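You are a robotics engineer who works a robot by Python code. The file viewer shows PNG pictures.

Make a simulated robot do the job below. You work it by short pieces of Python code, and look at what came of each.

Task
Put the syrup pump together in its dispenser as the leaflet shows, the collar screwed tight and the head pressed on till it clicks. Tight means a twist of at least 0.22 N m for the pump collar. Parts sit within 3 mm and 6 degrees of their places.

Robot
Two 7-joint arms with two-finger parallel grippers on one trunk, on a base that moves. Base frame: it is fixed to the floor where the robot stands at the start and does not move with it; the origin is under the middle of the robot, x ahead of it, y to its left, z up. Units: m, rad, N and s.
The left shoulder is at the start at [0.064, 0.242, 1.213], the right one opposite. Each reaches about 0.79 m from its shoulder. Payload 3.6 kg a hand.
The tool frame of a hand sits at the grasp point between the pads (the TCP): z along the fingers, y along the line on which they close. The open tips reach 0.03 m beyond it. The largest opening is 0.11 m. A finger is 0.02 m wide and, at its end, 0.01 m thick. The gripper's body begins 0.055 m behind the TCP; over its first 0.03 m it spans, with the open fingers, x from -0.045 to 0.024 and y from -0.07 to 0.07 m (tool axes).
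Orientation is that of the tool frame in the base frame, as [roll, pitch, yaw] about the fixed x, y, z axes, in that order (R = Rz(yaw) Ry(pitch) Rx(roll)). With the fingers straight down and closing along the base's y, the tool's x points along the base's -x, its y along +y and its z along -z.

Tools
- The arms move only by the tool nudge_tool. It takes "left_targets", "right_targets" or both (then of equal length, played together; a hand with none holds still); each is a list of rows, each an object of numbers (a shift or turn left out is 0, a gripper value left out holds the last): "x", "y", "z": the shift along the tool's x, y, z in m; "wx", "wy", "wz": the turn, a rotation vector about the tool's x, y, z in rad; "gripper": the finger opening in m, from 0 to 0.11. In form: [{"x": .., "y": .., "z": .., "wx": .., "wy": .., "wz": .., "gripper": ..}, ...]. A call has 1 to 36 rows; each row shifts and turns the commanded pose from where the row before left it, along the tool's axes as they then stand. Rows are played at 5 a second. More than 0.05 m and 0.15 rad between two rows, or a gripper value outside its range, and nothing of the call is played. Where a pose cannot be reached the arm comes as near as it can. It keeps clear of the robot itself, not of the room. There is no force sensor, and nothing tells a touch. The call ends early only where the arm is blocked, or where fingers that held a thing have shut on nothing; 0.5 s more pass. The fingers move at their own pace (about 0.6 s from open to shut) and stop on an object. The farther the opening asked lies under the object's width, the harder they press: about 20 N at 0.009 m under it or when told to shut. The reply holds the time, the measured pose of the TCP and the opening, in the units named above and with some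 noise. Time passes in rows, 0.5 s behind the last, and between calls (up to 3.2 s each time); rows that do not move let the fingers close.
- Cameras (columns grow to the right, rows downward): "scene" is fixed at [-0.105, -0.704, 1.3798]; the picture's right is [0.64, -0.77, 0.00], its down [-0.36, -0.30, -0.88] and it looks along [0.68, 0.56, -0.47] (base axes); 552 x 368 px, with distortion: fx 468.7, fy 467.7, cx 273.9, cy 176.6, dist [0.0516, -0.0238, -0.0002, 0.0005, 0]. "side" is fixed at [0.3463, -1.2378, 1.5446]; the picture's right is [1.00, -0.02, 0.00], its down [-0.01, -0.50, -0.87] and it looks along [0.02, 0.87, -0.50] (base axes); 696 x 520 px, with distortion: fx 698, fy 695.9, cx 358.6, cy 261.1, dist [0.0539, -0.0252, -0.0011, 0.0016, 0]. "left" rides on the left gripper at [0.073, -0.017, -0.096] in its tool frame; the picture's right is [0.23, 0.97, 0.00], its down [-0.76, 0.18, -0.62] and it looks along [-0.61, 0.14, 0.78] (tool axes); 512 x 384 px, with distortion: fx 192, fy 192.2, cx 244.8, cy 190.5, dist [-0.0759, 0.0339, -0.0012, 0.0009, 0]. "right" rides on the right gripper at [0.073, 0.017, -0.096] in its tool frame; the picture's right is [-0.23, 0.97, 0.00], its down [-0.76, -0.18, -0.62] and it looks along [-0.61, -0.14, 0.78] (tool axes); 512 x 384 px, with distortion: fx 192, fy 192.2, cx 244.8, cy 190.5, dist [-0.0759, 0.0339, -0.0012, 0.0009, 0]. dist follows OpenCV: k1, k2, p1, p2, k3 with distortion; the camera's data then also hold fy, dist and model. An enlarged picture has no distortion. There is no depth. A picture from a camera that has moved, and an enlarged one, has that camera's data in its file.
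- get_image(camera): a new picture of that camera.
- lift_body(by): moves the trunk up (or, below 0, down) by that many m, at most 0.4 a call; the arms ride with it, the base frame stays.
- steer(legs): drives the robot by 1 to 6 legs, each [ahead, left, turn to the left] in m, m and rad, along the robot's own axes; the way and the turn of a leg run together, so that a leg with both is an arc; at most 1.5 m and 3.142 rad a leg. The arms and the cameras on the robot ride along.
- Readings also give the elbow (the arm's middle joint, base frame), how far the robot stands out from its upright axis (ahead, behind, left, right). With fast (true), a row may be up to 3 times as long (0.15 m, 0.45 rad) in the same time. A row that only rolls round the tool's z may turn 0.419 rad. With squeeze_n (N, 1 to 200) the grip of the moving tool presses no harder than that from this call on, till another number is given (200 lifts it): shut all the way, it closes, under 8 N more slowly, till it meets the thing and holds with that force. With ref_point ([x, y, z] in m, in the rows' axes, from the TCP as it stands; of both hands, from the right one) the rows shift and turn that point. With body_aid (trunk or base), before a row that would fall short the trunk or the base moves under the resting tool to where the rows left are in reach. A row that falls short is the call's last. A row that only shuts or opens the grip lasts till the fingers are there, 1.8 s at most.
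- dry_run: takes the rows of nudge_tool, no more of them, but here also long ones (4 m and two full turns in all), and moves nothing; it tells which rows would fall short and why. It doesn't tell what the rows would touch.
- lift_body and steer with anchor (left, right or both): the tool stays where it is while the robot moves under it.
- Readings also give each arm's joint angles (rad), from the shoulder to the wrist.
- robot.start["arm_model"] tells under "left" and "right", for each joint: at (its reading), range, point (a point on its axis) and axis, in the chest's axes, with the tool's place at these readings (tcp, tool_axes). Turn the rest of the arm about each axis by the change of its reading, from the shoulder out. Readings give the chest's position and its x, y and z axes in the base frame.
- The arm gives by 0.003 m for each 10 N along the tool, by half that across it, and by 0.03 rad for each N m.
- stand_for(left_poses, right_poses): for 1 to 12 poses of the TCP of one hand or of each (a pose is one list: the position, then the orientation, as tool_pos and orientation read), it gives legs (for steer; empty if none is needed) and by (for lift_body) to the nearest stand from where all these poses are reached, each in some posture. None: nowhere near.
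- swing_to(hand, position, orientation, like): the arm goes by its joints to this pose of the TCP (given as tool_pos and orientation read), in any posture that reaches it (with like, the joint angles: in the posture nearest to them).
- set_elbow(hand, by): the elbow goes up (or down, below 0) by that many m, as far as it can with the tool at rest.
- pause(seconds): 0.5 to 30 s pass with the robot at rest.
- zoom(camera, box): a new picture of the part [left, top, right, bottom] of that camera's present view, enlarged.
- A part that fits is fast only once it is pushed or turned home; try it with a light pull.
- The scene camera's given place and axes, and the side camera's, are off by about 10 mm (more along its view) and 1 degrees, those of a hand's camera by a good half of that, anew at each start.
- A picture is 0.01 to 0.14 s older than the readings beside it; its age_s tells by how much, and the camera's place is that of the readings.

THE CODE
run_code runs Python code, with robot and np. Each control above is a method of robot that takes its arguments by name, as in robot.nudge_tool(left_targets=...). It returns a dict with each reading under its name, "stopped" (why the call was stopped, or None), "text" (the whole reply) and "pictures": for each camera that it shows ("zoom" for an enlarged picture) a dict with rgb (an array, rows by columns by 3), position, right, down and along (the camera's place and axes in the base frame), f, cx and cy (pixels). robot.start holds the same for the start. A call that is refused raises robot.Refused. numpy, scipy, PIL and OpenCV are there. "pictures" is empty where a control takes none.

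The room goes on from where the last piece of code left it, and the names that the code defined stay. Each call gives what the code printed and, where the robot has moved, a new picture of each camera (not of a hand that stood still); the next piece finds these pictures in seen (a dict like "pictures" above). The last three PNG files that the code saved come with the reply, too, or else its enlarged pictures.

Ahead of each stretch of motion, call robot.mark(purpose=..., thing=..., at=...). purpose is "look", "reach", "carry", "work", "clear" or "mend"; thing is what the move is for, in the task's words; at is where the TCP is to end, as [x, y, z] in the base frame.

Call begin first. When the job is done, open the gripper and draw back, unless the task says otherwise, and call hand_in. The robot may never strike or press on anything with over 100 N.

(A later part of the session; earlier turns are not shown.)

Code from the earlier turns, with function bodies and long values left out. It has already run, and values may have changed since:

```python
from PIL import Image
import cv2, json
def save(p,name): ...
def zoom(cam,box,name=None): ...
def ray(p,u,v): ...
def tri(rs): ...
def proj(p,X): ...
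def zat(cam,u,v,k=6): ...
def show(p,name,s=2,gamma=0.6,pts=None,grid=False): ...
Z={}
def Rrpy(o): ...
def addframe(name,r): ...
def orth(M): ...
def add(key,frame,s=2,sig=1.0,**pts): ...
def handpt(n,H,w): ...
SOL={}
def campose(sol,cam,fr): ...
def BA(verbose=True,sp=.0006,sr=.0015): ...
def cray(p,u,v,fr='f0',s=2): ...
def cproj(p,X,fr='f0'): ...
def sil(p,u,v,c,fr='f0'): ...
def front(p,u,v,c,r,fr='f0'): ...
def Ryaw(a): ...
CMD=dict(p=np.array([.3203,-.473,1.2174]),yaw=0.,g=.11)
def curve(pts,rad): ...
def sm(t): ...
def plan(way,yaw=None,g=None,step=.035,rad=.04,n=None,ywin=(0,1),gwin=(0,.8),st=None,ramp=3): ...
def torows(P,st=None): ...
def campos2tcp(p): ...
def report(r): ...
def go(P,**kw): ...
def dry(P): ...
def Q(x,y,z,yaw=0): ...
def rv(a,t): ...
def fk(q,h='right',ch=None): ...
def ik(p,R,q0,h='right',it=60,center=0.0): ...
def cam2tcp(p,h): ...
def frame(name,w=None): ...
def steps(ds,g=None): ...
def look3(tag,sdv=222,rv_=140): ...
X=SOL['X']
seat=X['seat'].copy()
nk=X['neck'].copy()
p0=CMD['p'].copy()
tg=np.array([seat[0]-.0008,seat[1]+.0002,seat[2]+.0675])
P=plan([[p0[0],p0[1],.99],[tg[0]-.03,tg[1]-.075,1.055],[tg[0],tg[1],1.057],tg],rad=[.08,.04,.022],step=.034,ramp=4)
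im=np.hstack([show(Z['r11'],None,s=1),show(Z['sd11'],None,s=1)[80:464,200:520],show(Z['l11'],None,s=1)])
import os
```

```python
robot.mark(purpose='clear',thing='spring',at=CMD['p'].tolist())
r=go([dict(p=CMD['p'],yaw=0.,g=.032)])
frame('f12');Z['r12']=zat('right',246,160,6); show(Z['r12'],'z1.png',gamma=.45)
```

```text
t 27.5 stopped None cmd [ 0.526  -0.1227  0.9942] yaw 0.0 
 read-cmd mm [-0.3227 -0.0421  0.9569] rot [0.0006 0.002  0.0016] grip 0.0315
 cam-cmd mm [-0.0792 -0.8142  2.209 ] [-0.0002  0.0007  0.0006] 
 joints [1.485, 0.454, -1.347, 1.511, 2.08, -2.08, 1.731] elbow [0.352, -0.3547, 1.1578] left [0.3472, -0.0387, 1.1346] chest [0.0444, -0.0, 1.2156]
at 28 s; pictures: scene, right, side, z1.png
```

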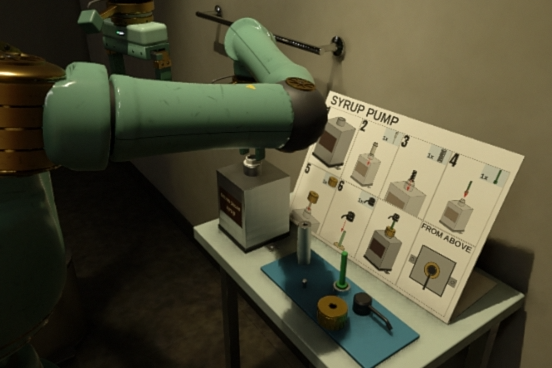

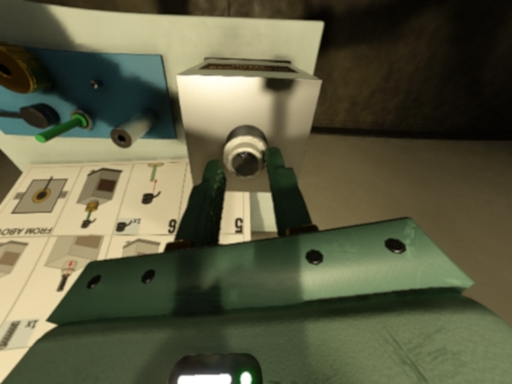

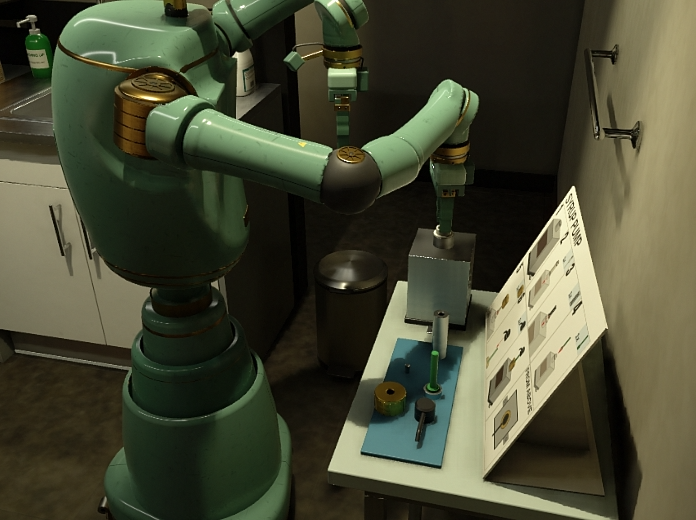

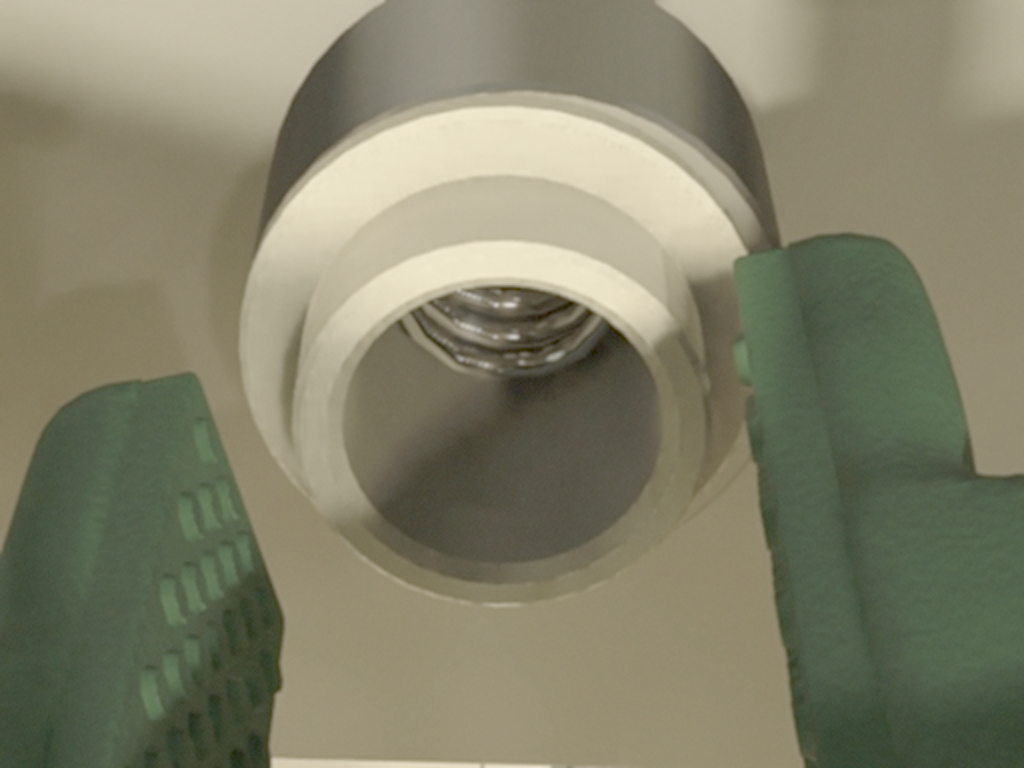

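```python
def farz(p,u,v,c,r,fr):
    t,d=cray(p,u,v,fr);a=d[:2]@d[:2];e=t[:2]-c[:2];b=e@d[:2];k=(-b+np.sqrt(b*b-a*(e@e-r*r)))/a;return (t+k*d)[2]
add('r12','f12',seat=(502,423));BA(False,sp=.0009,sr=.001);X=SOL['X'];seat=X['seat'].copy()
zs=farz(Z['r12'],510,376,seat,.0085,'f12');print('spring top',zs,'below rim',seat[2]-zs)
assert seat[2]-zs>.016
pl=X['plunger'];p0=CMD['p'].copy();tg=np.array([pl[0]-.0005,pl[1]+.0018,pl[2]+.008])
robot.mark(purpose='reach',thing='plunger',at=tg.tolist())
P=plan([[p0[0],p0[1],1.022],[tg[0],tg[1],.99],tg],rad=[.022,.07],step=.038)
print(len(P),dry(P))
r=go(P)
frame('f13')
Z['r13']=zat('right',248,165,5); show(Z['r13'],'z1.png')
Z['sd13']=zat('side',435,362,6); show(Z['sd13'],'z2.png')
```

```text
rms 0.44039880156723815
  out sc_mat M2 [-3.7679 -3.0293]
spring top 0.9417519606309661 below rim 0.021240662351728057
13 every row is in reach
t 30.4 stopped None cmd [ 0.4853 -0.3734  0.8801] yaw 0.0 
 read-cmd mm [ 0.1352 -0.7453  1.1015] rot [0.0006 0.002  0.0016] grip 0.0315
 cam-cmd mm [ 0.7884 -1.0689 -0.2235] [-0.      0.0017  0.0011] 
 joints [1.065, 1.007, -1.141, 1.581, 1.792, -1.758, 1.063] elbow [0.2268, -0.4905, 1.1096] left [0.3471, -0.0389, 1.1347] chest [0.0442, -0.0002, 1.2162]
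at 30 s; pictures: scene, right, side, z1.png, z2.png
```

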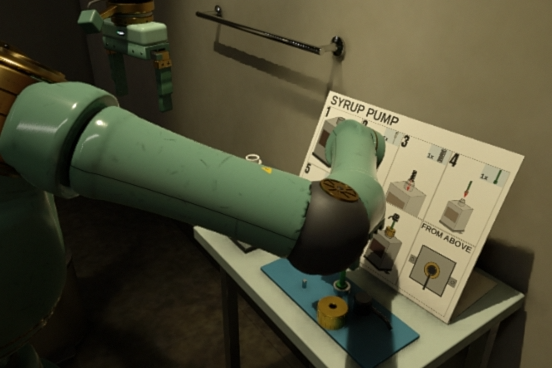

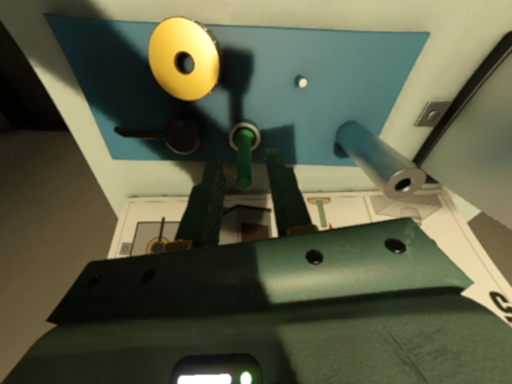

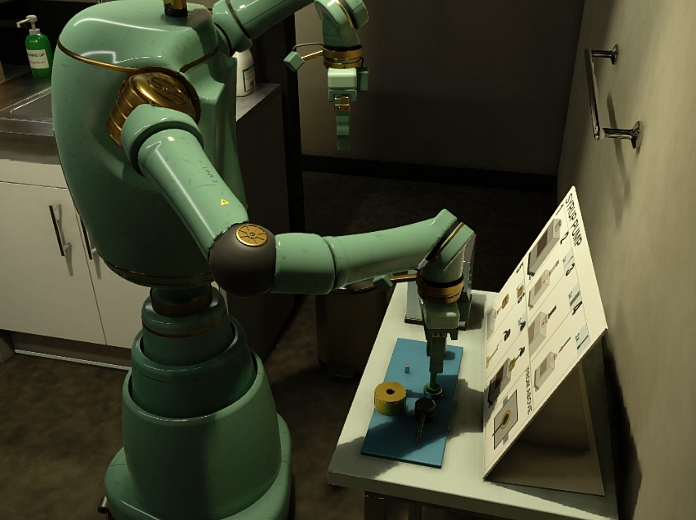

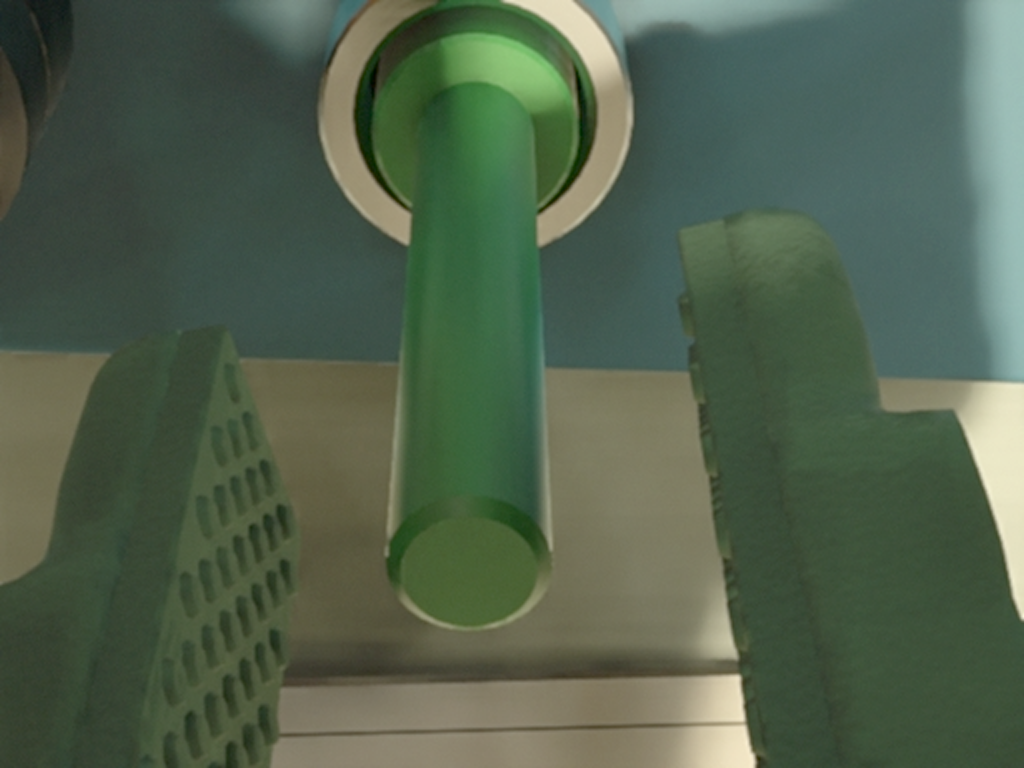

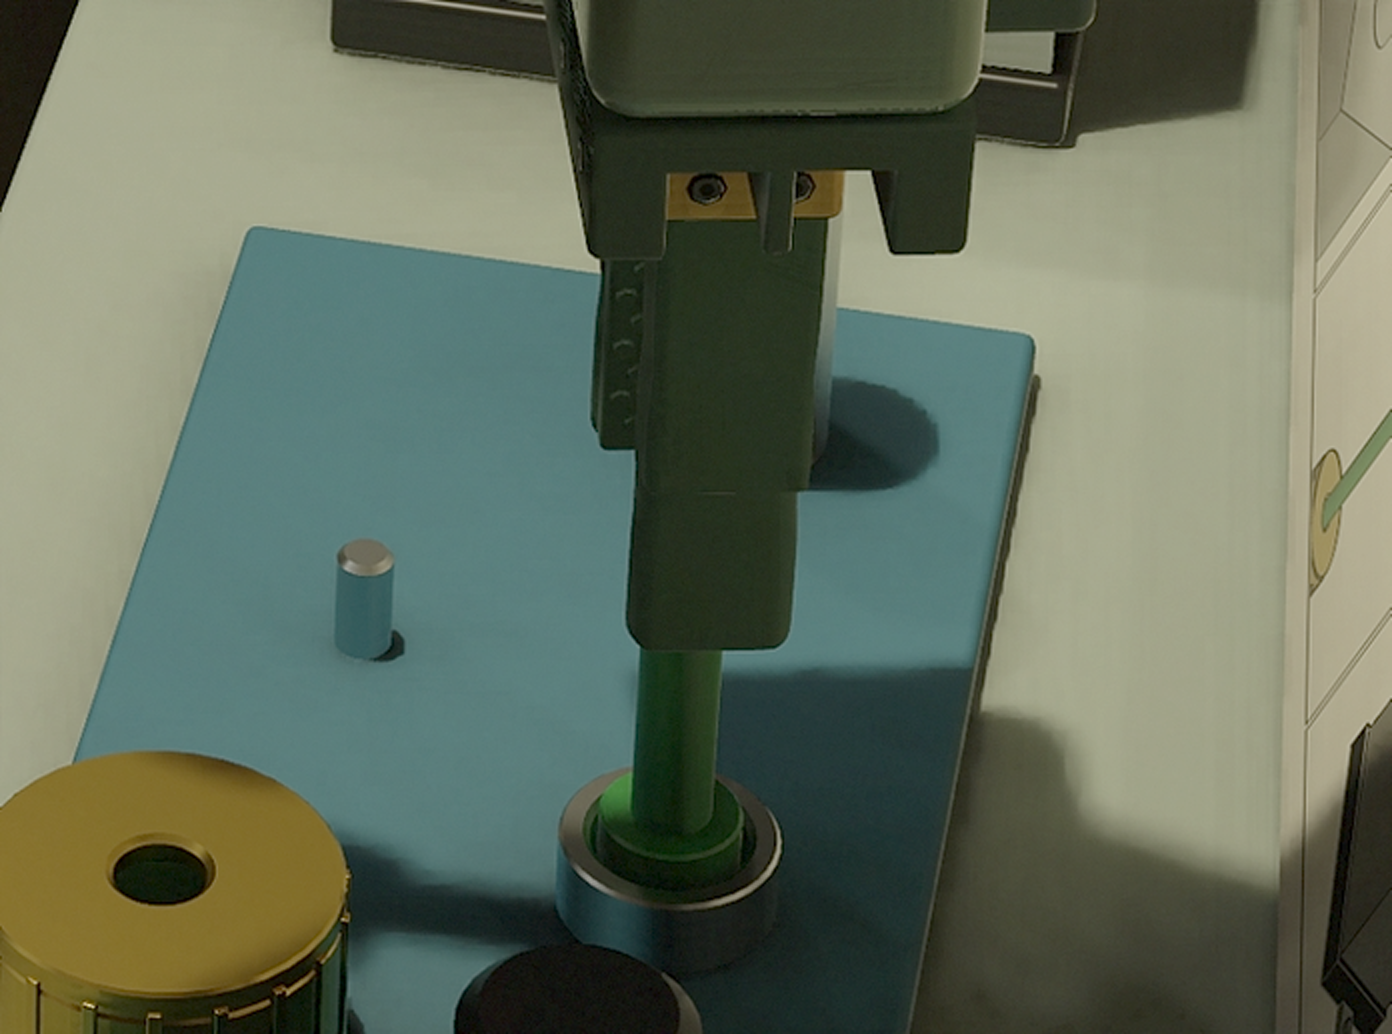

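```python
add('r13','f13',plunger=(469,572),R_ppm=(224,326,2),R_ppp=(679,230,2),R_pmm=(299,537,3))
add('sd13','f13',R_c1=(707,188),R_ppp=(604,449,2),collar=(161,869))
Z['r13b']=zat('right',165,85,2.4); show(Z['r13b'],'z2.png',gamma=.45)
BA(False,sp=.0009,sr=.001);X=SOL['X'];seat=X['seat'].copy()
t,R=SOL['hand'][('f13','right')];e=R.T@(X['plunger']-t);print('tcp-cmd',t-CMD['p'],'plunger in tool',e)
assert abs(e[0])<.003 and abs(e[1])<.003
p=CMD['p']+[-e[0],e[1],0]
r=go([dict(p=p,yaw=0.,g=.022),dict(p=p,yaw=0.,g=0.)],squeeze_n=14)
frame('f14')
Z['r14']=zat('right',248,165,5); show(Z['r14'],'z1.png')
```

```text
rms 0.48554470162087643
  out sc_mat M2 [-3.792  -2.9338]
tcp-cmd [ 0.0006 -0.0009  0.0005] plunger in tool [-0.0004 -0.0007  0.0083]
t 31.9 stopped None cmd [ 0.4857 -0.3741  0.8801] yaw 0.0 
 read-cmd mm [-0.4987 -0.933  -0.3985] rot [-0.0006  0.004   0.0006] grip 0.01
 cam-cmd mm [-0.0938 -0.5674  0.5662] [0.0003 0.0032 0.0005] 
 joints [1.066, 1.007, -1.141, 1.576, 1.796, -1.759, 1.061] elbow [0.2245, -0.4902, 1.116] left [0.3471, -0.0388, 1.1347] chest [0.0442, -0.0001, 1.2162]
at 32 s; pictures: scene, right, side, z2.png, z1.png
```

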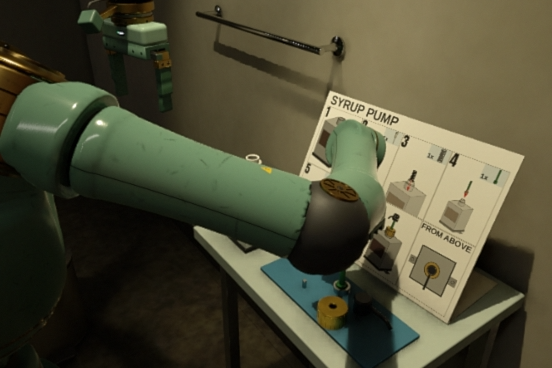

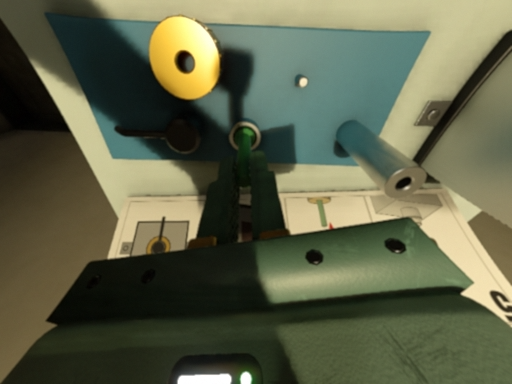

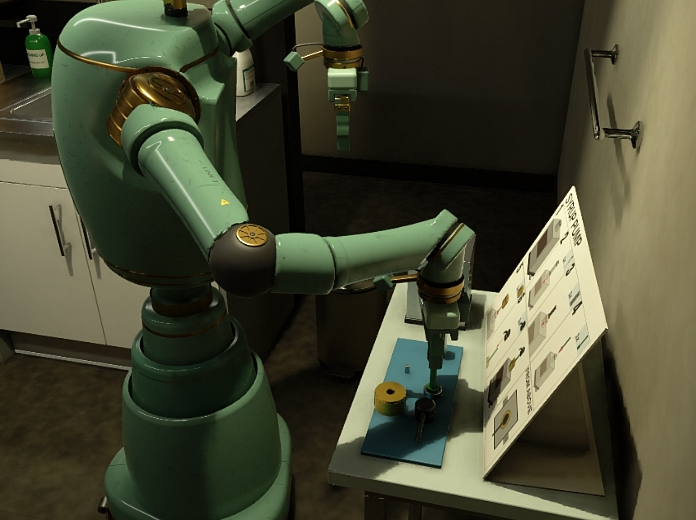

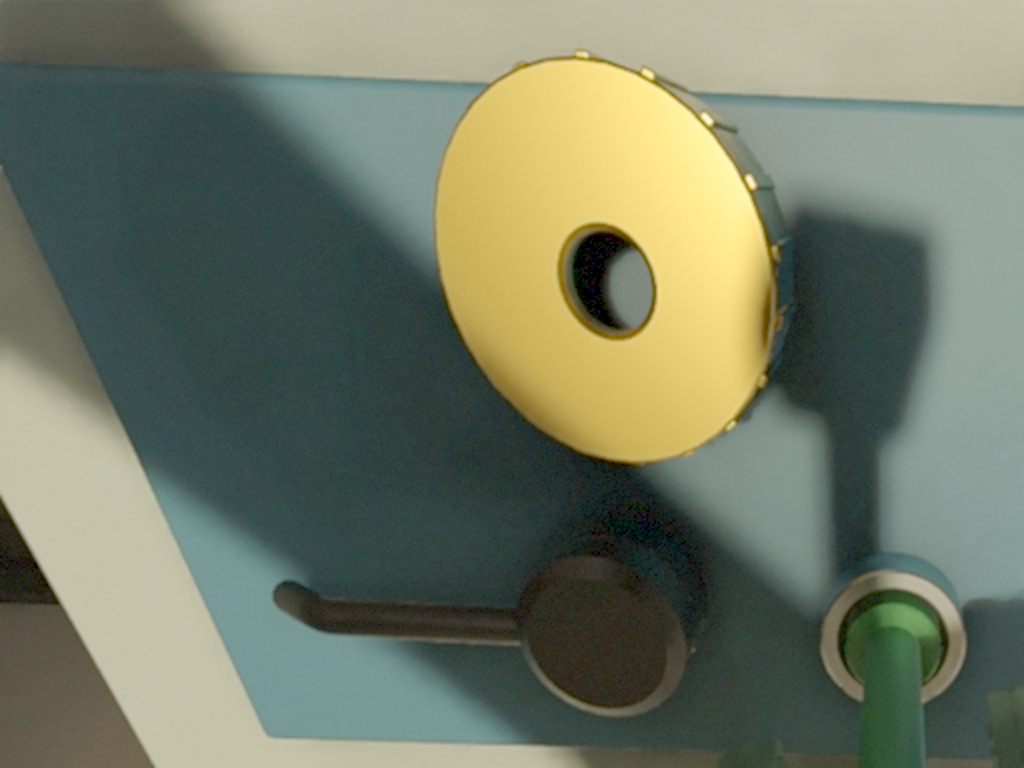

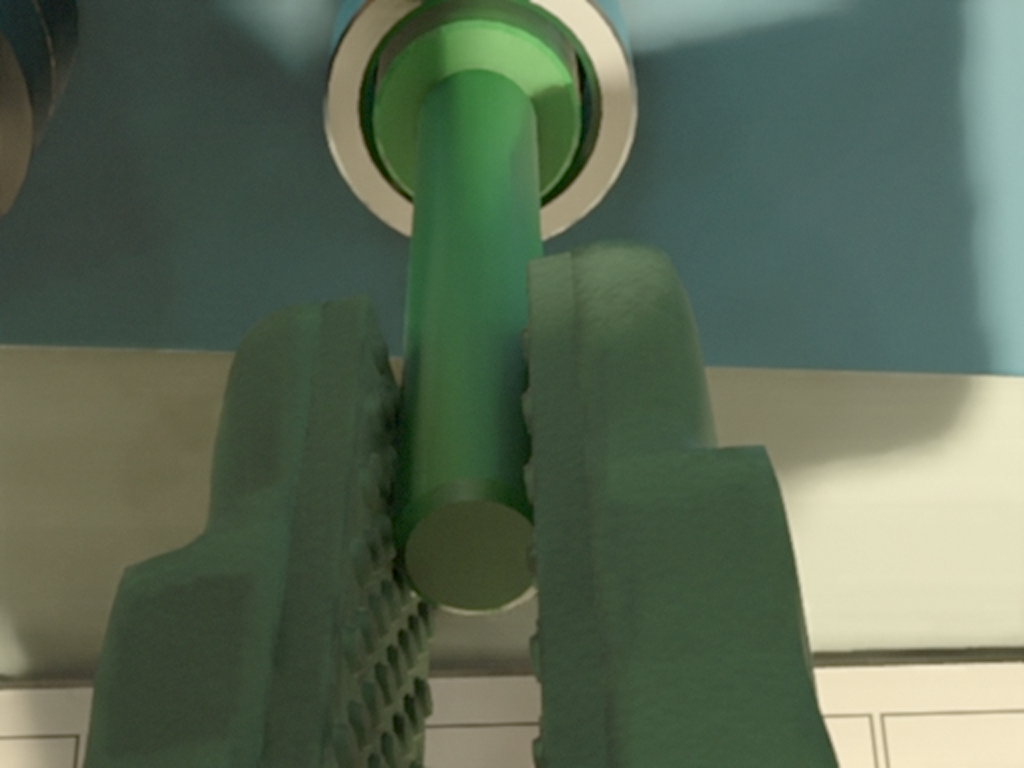

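```python
add('r13b','f13',collar=(608,281),head=(598,633,3),M3=(265,736,3))
p0=CMD['p'].copy();tg=np.array([seat[0]+.0002,seat[1]+.0002,seat[2]+.097])
P=plan([[p0[0],p0[1],1.01],[tg[0]-.015,tg[1]-.09,1.083],[tg[0],tg[1],1.085],tg],rad=[.08,.045,.022],step=.036,ramp=4)
print(len(P),dry(P))
robot.mark(purpose='carry',thing='plunger',at=[float(seat[0]),float(seat[1]),float(seat[2]+.073)])
r=go(P)
look3('15',rv_=135)
```

```text
16 every row is in reach
t 35.6 stopped None cmd [ 0.527  -0.1227  1.0599] yaw 0.0 
 read-cmd mm [ 1.544  -0.7756  0.6228] rot [0.0026 0.001  0.0046] grip 0.01
 cam-cmd mm [ 1.4914 -2.043   2.125 ] [ 0.0023 -0.0006  0.0056] 
 joints [1.618, 0.449, -1.335, 1.497, 2.267, -2.203, 1.806] elbow [0.3555, -0.353, 1.2002] left [0.3473, -0.0387, 1.1346] chest [0.0445, -0.0, 1.2156]
at 36 s; pictures: scene, right, side, z1.png, z2.png, z3.png
```

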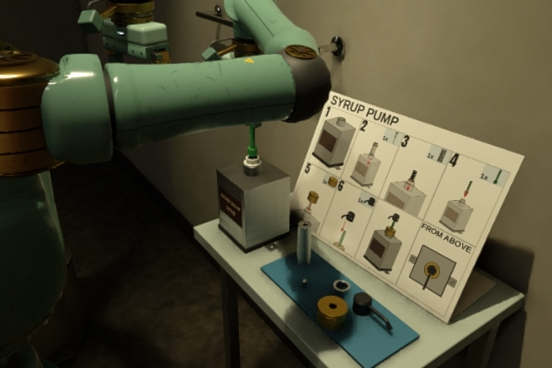

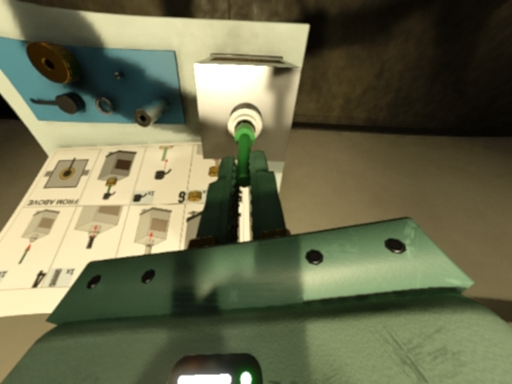

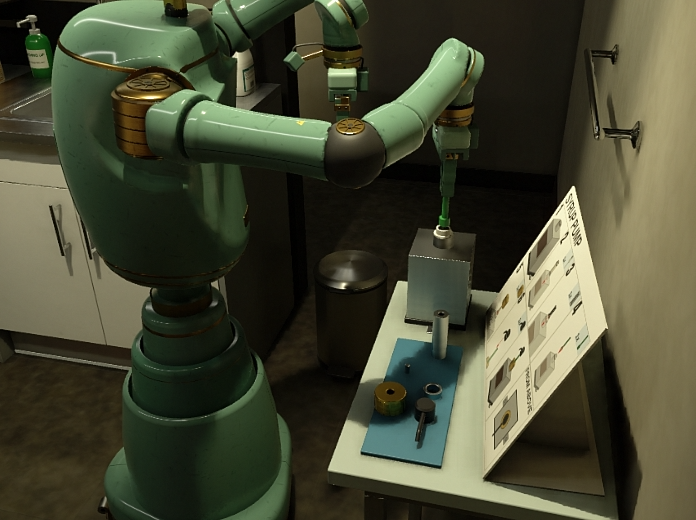

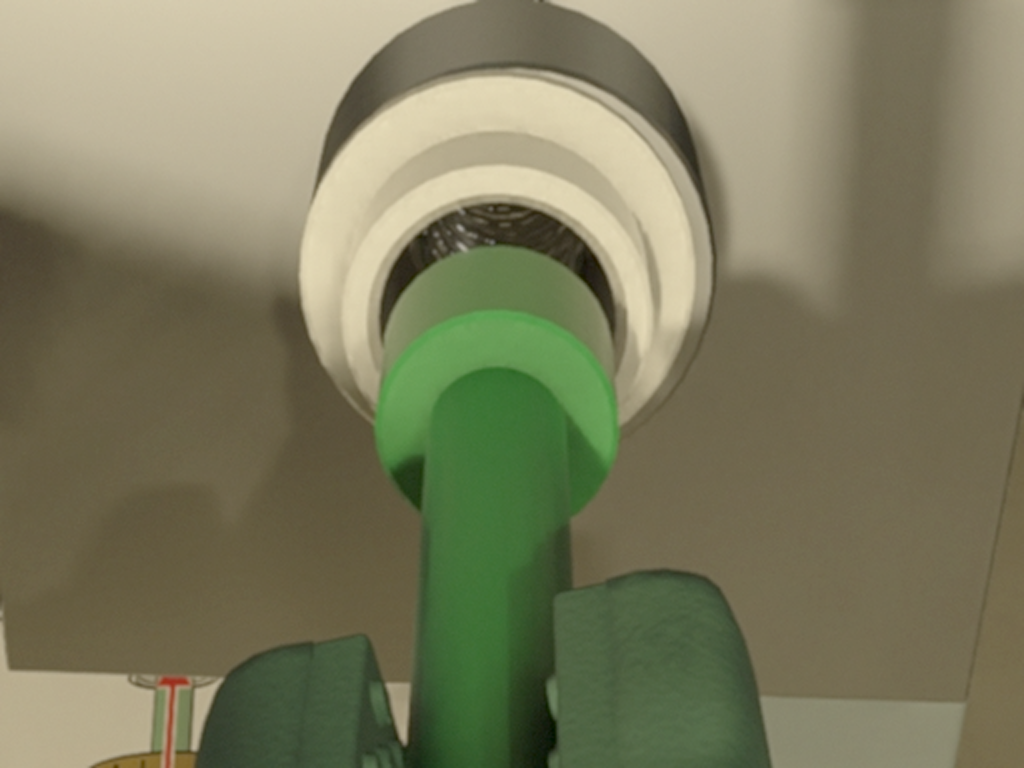

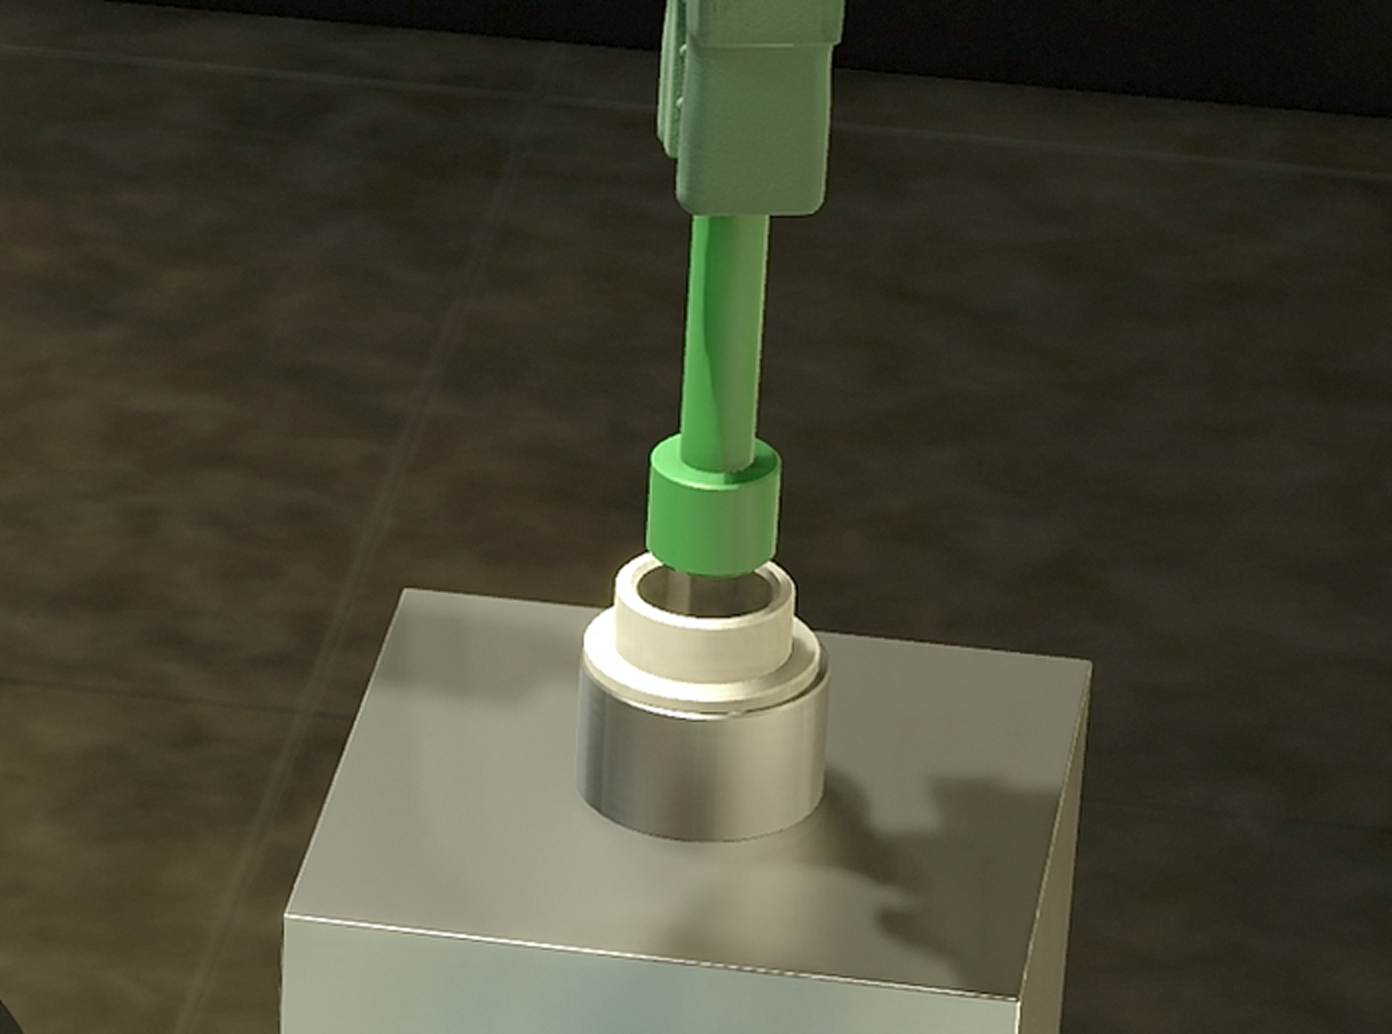

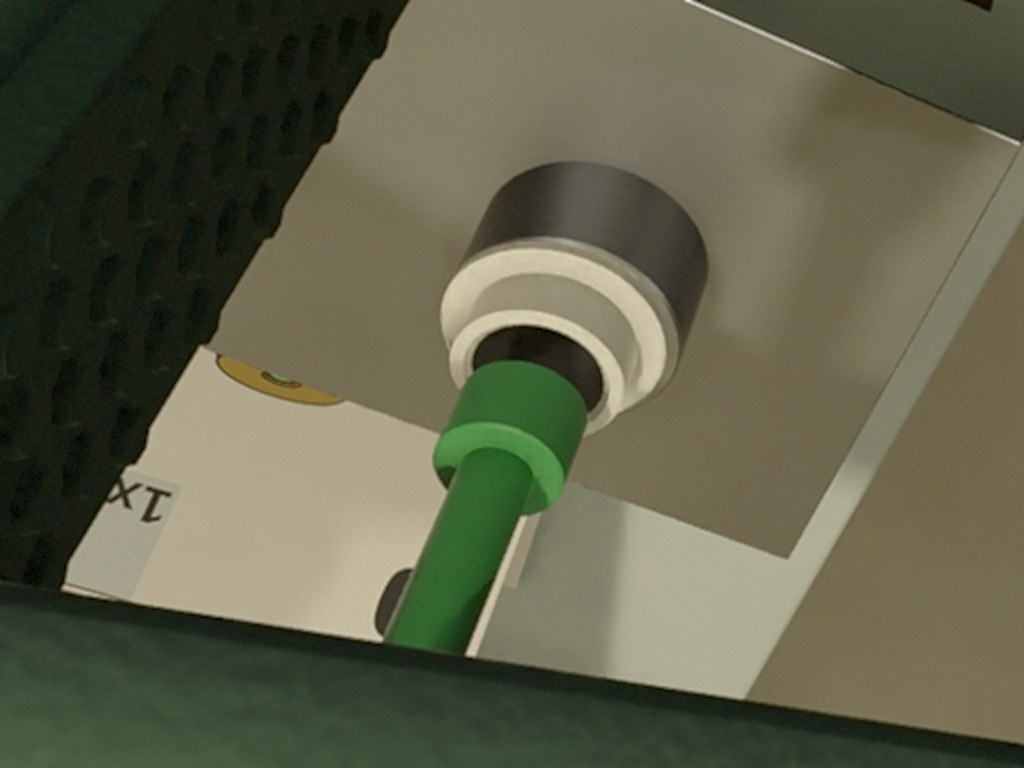

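```python
def look1(tag,sdv=222,rv_=140,s=1.5):
    frame('f'+tag)
    Z['r'+tag]=zat('right',246,rv_,6);Z['sd'+tag]=zat('side',443,sdv,6);Z['l'+tag]=zat('left',180,196,6)
    im=np.hstack([show(Z['r'+tag],None,s=1)[:,90:420],show(Z['sd'+tag],None,s=1,gamma=.7)[60:444,220:500],show(Z['l'+tag],None,s=1)[:,120:420]])
    Image.fromarray(cv2.resize(im,None,fx=s,fy=s,interpolation=cv2.INTER_CUBIC)).save('z0.png')
r=go(steps([(-.6,.1,-3),(0,0,-2.5),(0,0,-2),(0,0,-1.8),(0,0,-1.7)]))
look1('16',rv_=135)
```

```text
t 37.1 stopped None cmd [ 0.5264 -0.1226  1.0489] yaw 0.0 
 read-cmd mm [ 0.544  -0.3756  0.3228] rot [-0.0016 -0.003   0.0036] grip 0.01
 cam-cmd mm [ 0.4276 -0.9559  1.6482] [-0.002  -0.0053  0.0042] 
 joints [1.593, 0.454, -1.339, 1.513, 2.231, -2.183, 1.803] elbow [0.3575, -0.3526, 1.1896] left [0.3473, -0.0387, 1.1346] chest [0.0445, -0.0, 1.2156]
at 37 s; pictures: scene, right, side, z0.png
```

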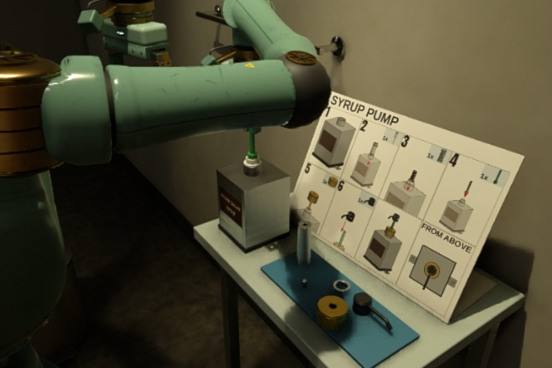

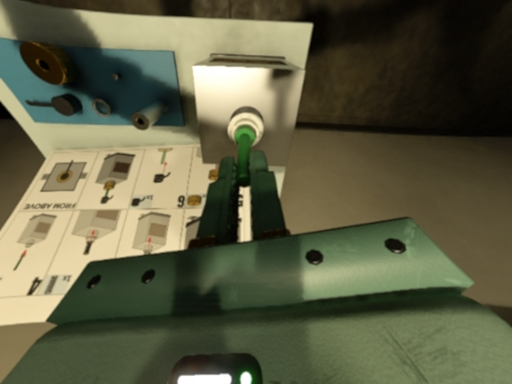

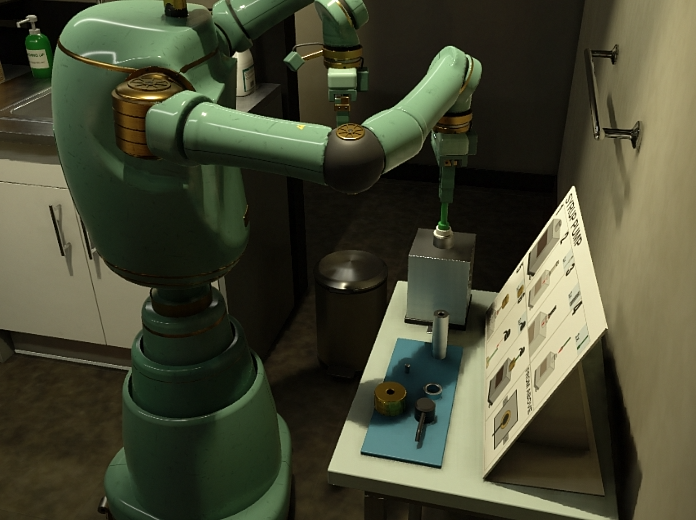

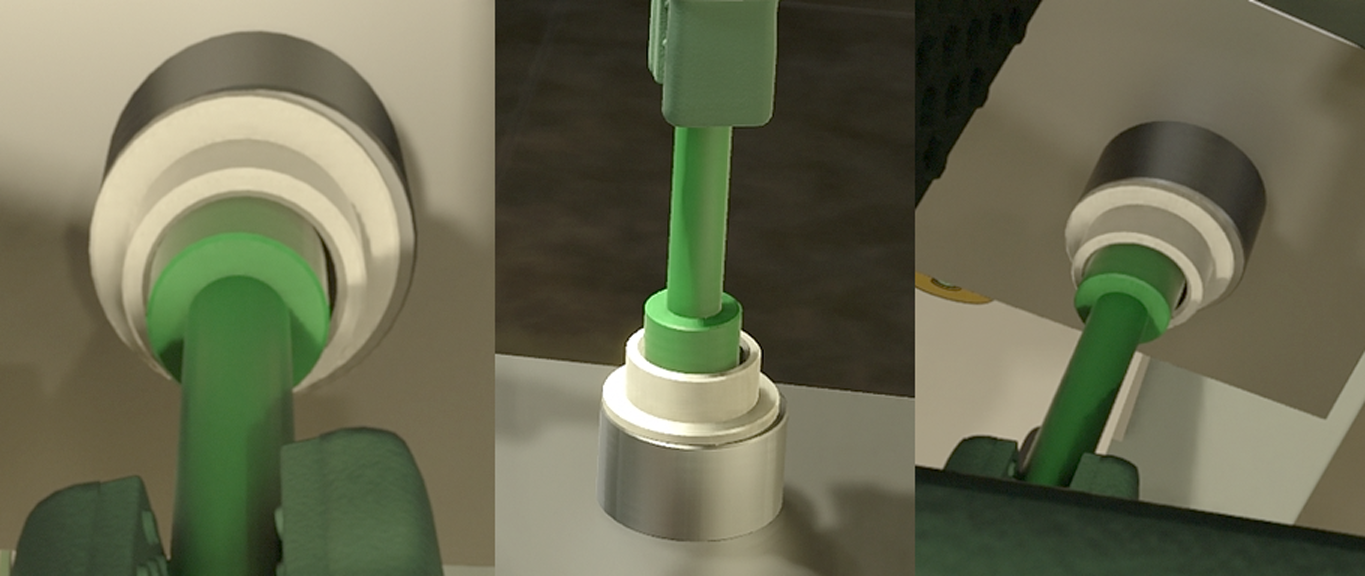

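```python
r=go(steps([(.2,.4,-3),(0,0,-4.5),(0,0,-4.5),(0,0,-3),(0,0,-1.8)]))
look1('17',rv_=150);a=np.array(Image.open('z0.png'))
robot.mark(purpose='clear',thing='plunger',at=CMD['p'].tolist())
r=go([dict(p=CMD['p'],yaw=0.,g=.035)])
look1('18',rv_=150);Image.fromarray(np.vstack([a,np.array(Image.open('z0.png'))])).save('z0.png')
```

```text
t 38.4 stopped None cmd [ 0.5266 -0.1222  1.0321] yaw 0.0 
 read-cmd mm [-0.156  -0.0756  1.7228] rot [ 0.0006 -0.001   0.0036] grip 0.01
 cam-cmd mm [-1.3964 -0.0175  2.9285] [-0.0007 -0.004   0.0044] 
 joints [1.56, 0.45, -1.339, 1.511, 2.187, -2.157, 1.782] elbow [0.3567, -0.3511, 1.1812] left [0.347, -0.0396, 1.1361] chest [0.0449, -0.0, 1.2163]
t 39.1 stopped None cmd [ 0.5266 -0.1222  1.0321] yaw 0.0 
 read-cmd mm [-0.956   0.1244 -0.0772] rot [0.0006 0.001  0.0036] grip 0.0351
 cam-cmd mm [ 0.4764 -1.3414 -0.635 ] [-0.0001 -0.0006  0.0047] 
 joints [1.555, 0.45, -1.337, 1.51, 2.182, -2.154, 1.78] elbow [0.3547, -0.3529, 1.18] left [0.3474, -0.0397, 1.1359] chest [0.0451, 0.0002, 1.2151]
at 39 s; pictures: scene, right, side, z0.png
```

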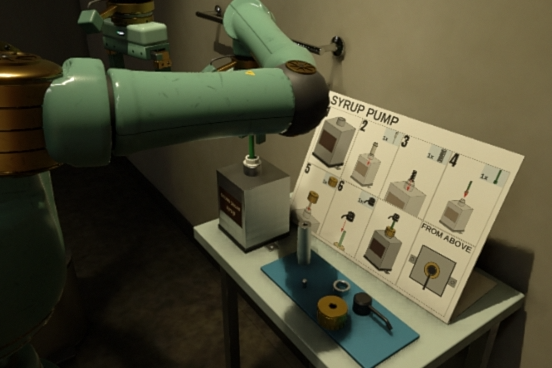

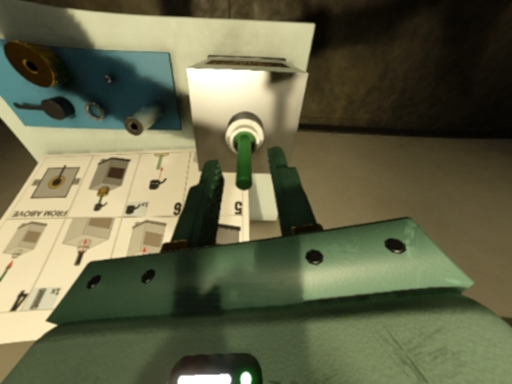

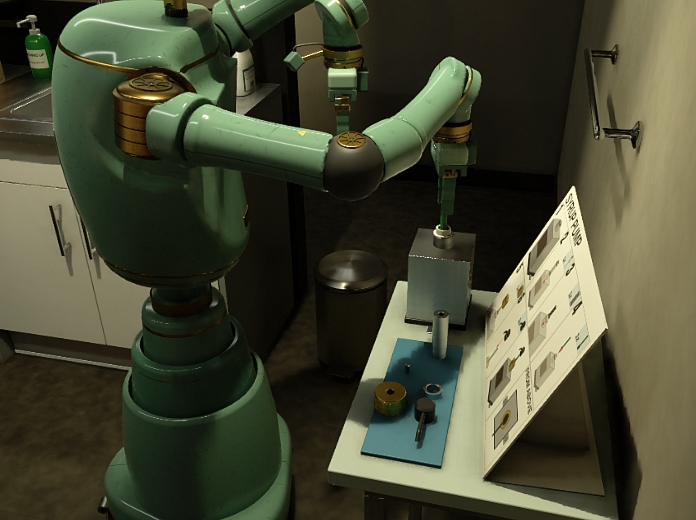

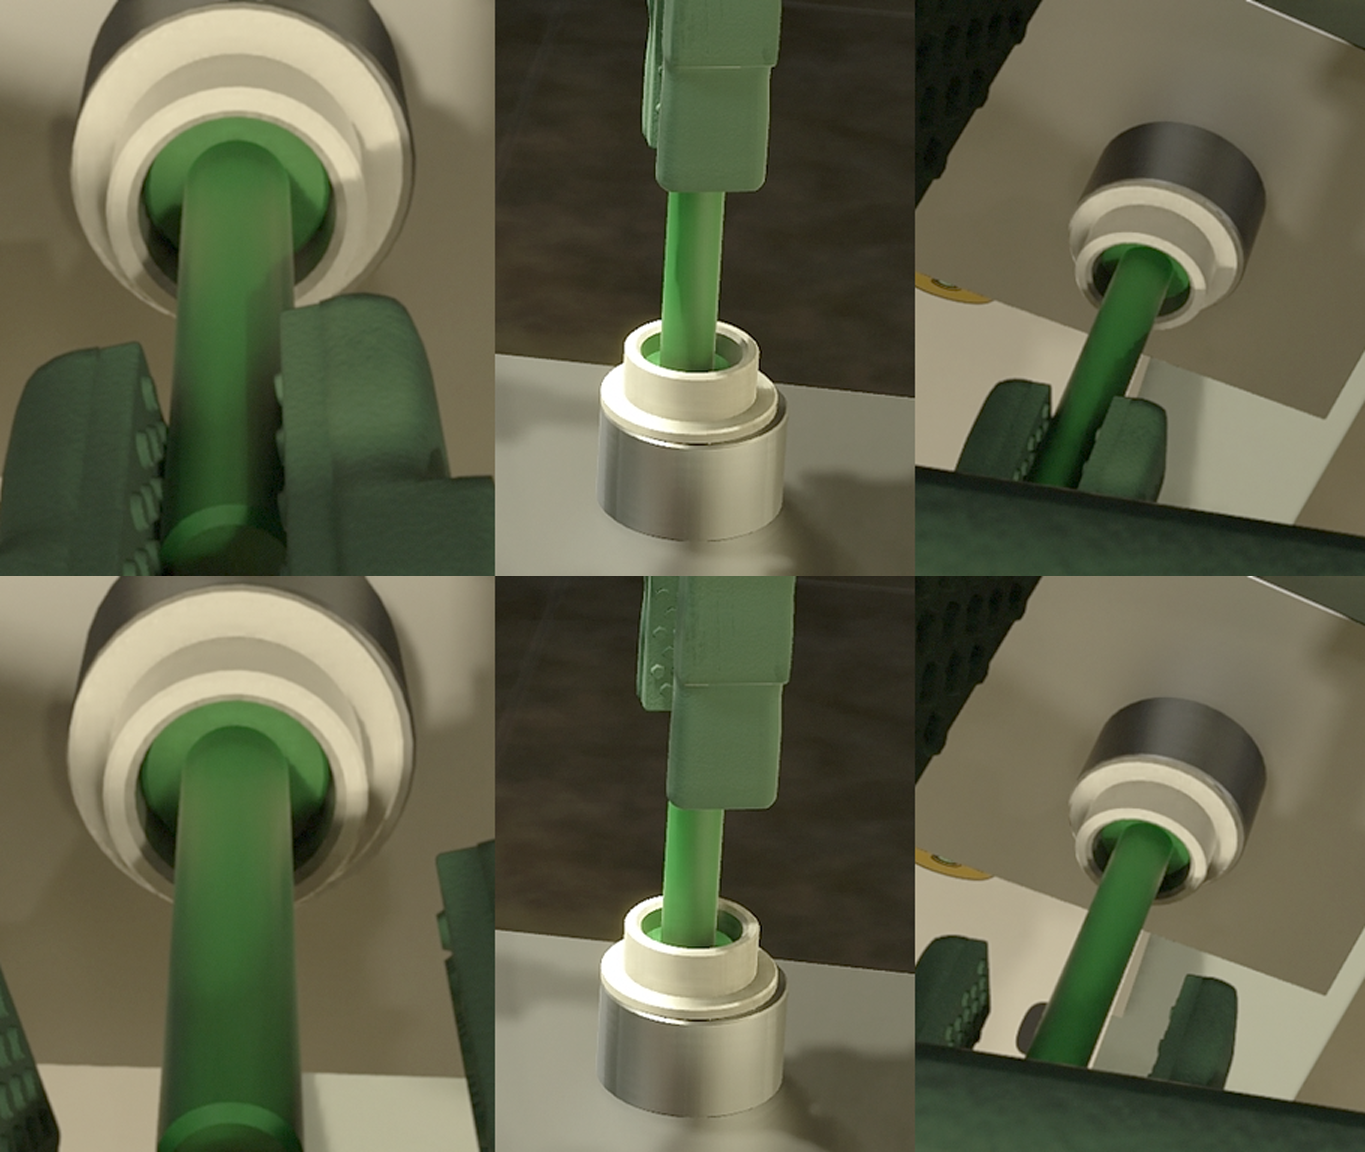

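```python
Z['r18b']=zat('right',246,165,6)
BA(False,sp=.0009,sr=.001);X=SOL['X'];co=X['collar'].copy();print(co,X['head'])
p0=CMD['p'].copy();tg=np.array([co[0]-.0005,co[1]+.001,co[2]+.012]);yc=np.radians(160)
P=plan([[p0[0],p0[1],1.095],[tg[0],tg[1],.98],tg],yaw=yc,g=.068,rad=[.035,.08],step=.04,ywin=(0,.95),gwin=(.1,.7),ramp=2)
chk=P+[Q(tg[0],tg[1],.98,180),Q(seat[0],seat[1],1.09,262),Q(seat[0],seat[1],.99,262),Q(seat[0],seat[1],.988,150),Q(seat[0],seat[1],.986,40),Q(seat[0],seat[1],.984,-68)]
print(len(P),dry(chk))
show(Z['r18b'],'z1.png');
```

```text
rms 0.49261235534426034
  out sc_mat M2 [-3.7662 -2.9518]
[ 0.415  -0.4012  0.8172] [ 0.467  -0.4279  0.8152]
23 every row is in reach
at 39 s; pictures: scene, side, z1.png
```

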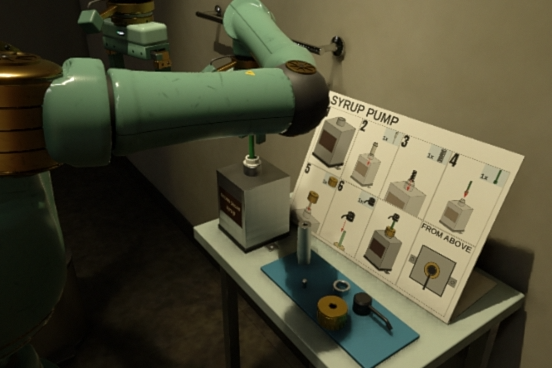

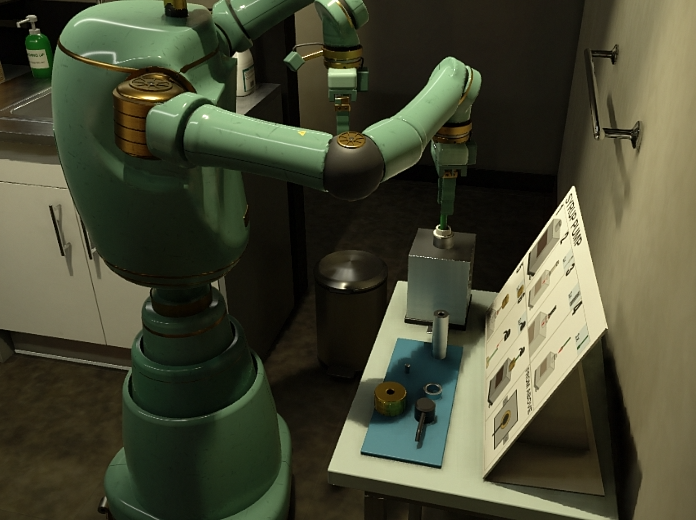

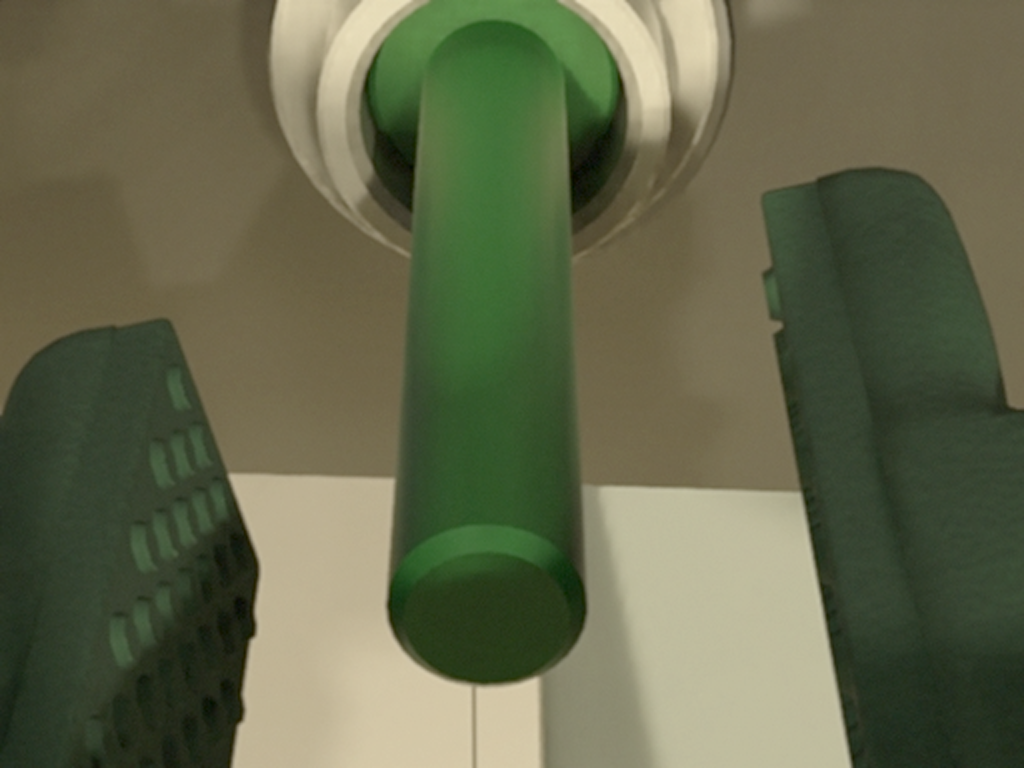

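```python
robot.mark(purpose='reach',thing='pump collar',at=tg.tolist())
r=go(P)
frame('f19')
Z['r19']=zat('right',248,170,2.6); show(Z['r19'],'z1.png')
Z['sd19']=zat('side',395,375,5); show(Z['sd19'],'z2.png')
Z['sd19n']=zat('side',443,222,6);Z['sc19n']=zat('scene',252,145,6);Z['l19n']=zat('left',180,196,6)
im=np.hstack([show(Z['sc19n'],None,s=1)[:372,176:376],show(Z['sd19n'],None,s=1,gamma=.7)[60:432,250:450],show(Z['l19n'],None,s=1)[:372,170:370]])
Image.fromarray(cv2.resize(im,None,fx=2,fy=2,interpolation=cv2.INTER_CUBIC)).save('z3.png')
```

```text
t 44.2 stopped None cmd [ 0.4145 -0.4002  0.8292] yaw 160.0 
 read-cmd mm [-0.0291 -1.0799 -0.2049] rot [-0.0008  0.0024 -0.0019] grip 0.0682
 cam-cmd mm [-0.767  -0.6218  0.3032] [-0.0004  0.0019 -0.0008] 
 joints [0.283, 0.703, -0.119, 1.749, 1.534, -2.239, -1.78] elbow [0.1307, -0.4396, 0.9797] left [0.3475, -0.04, 1.1359] chest [0.044, -0.0, 1.2146]
at 44 s; pictures: scene, right, side, z1.png, z2.png, z3.png
```

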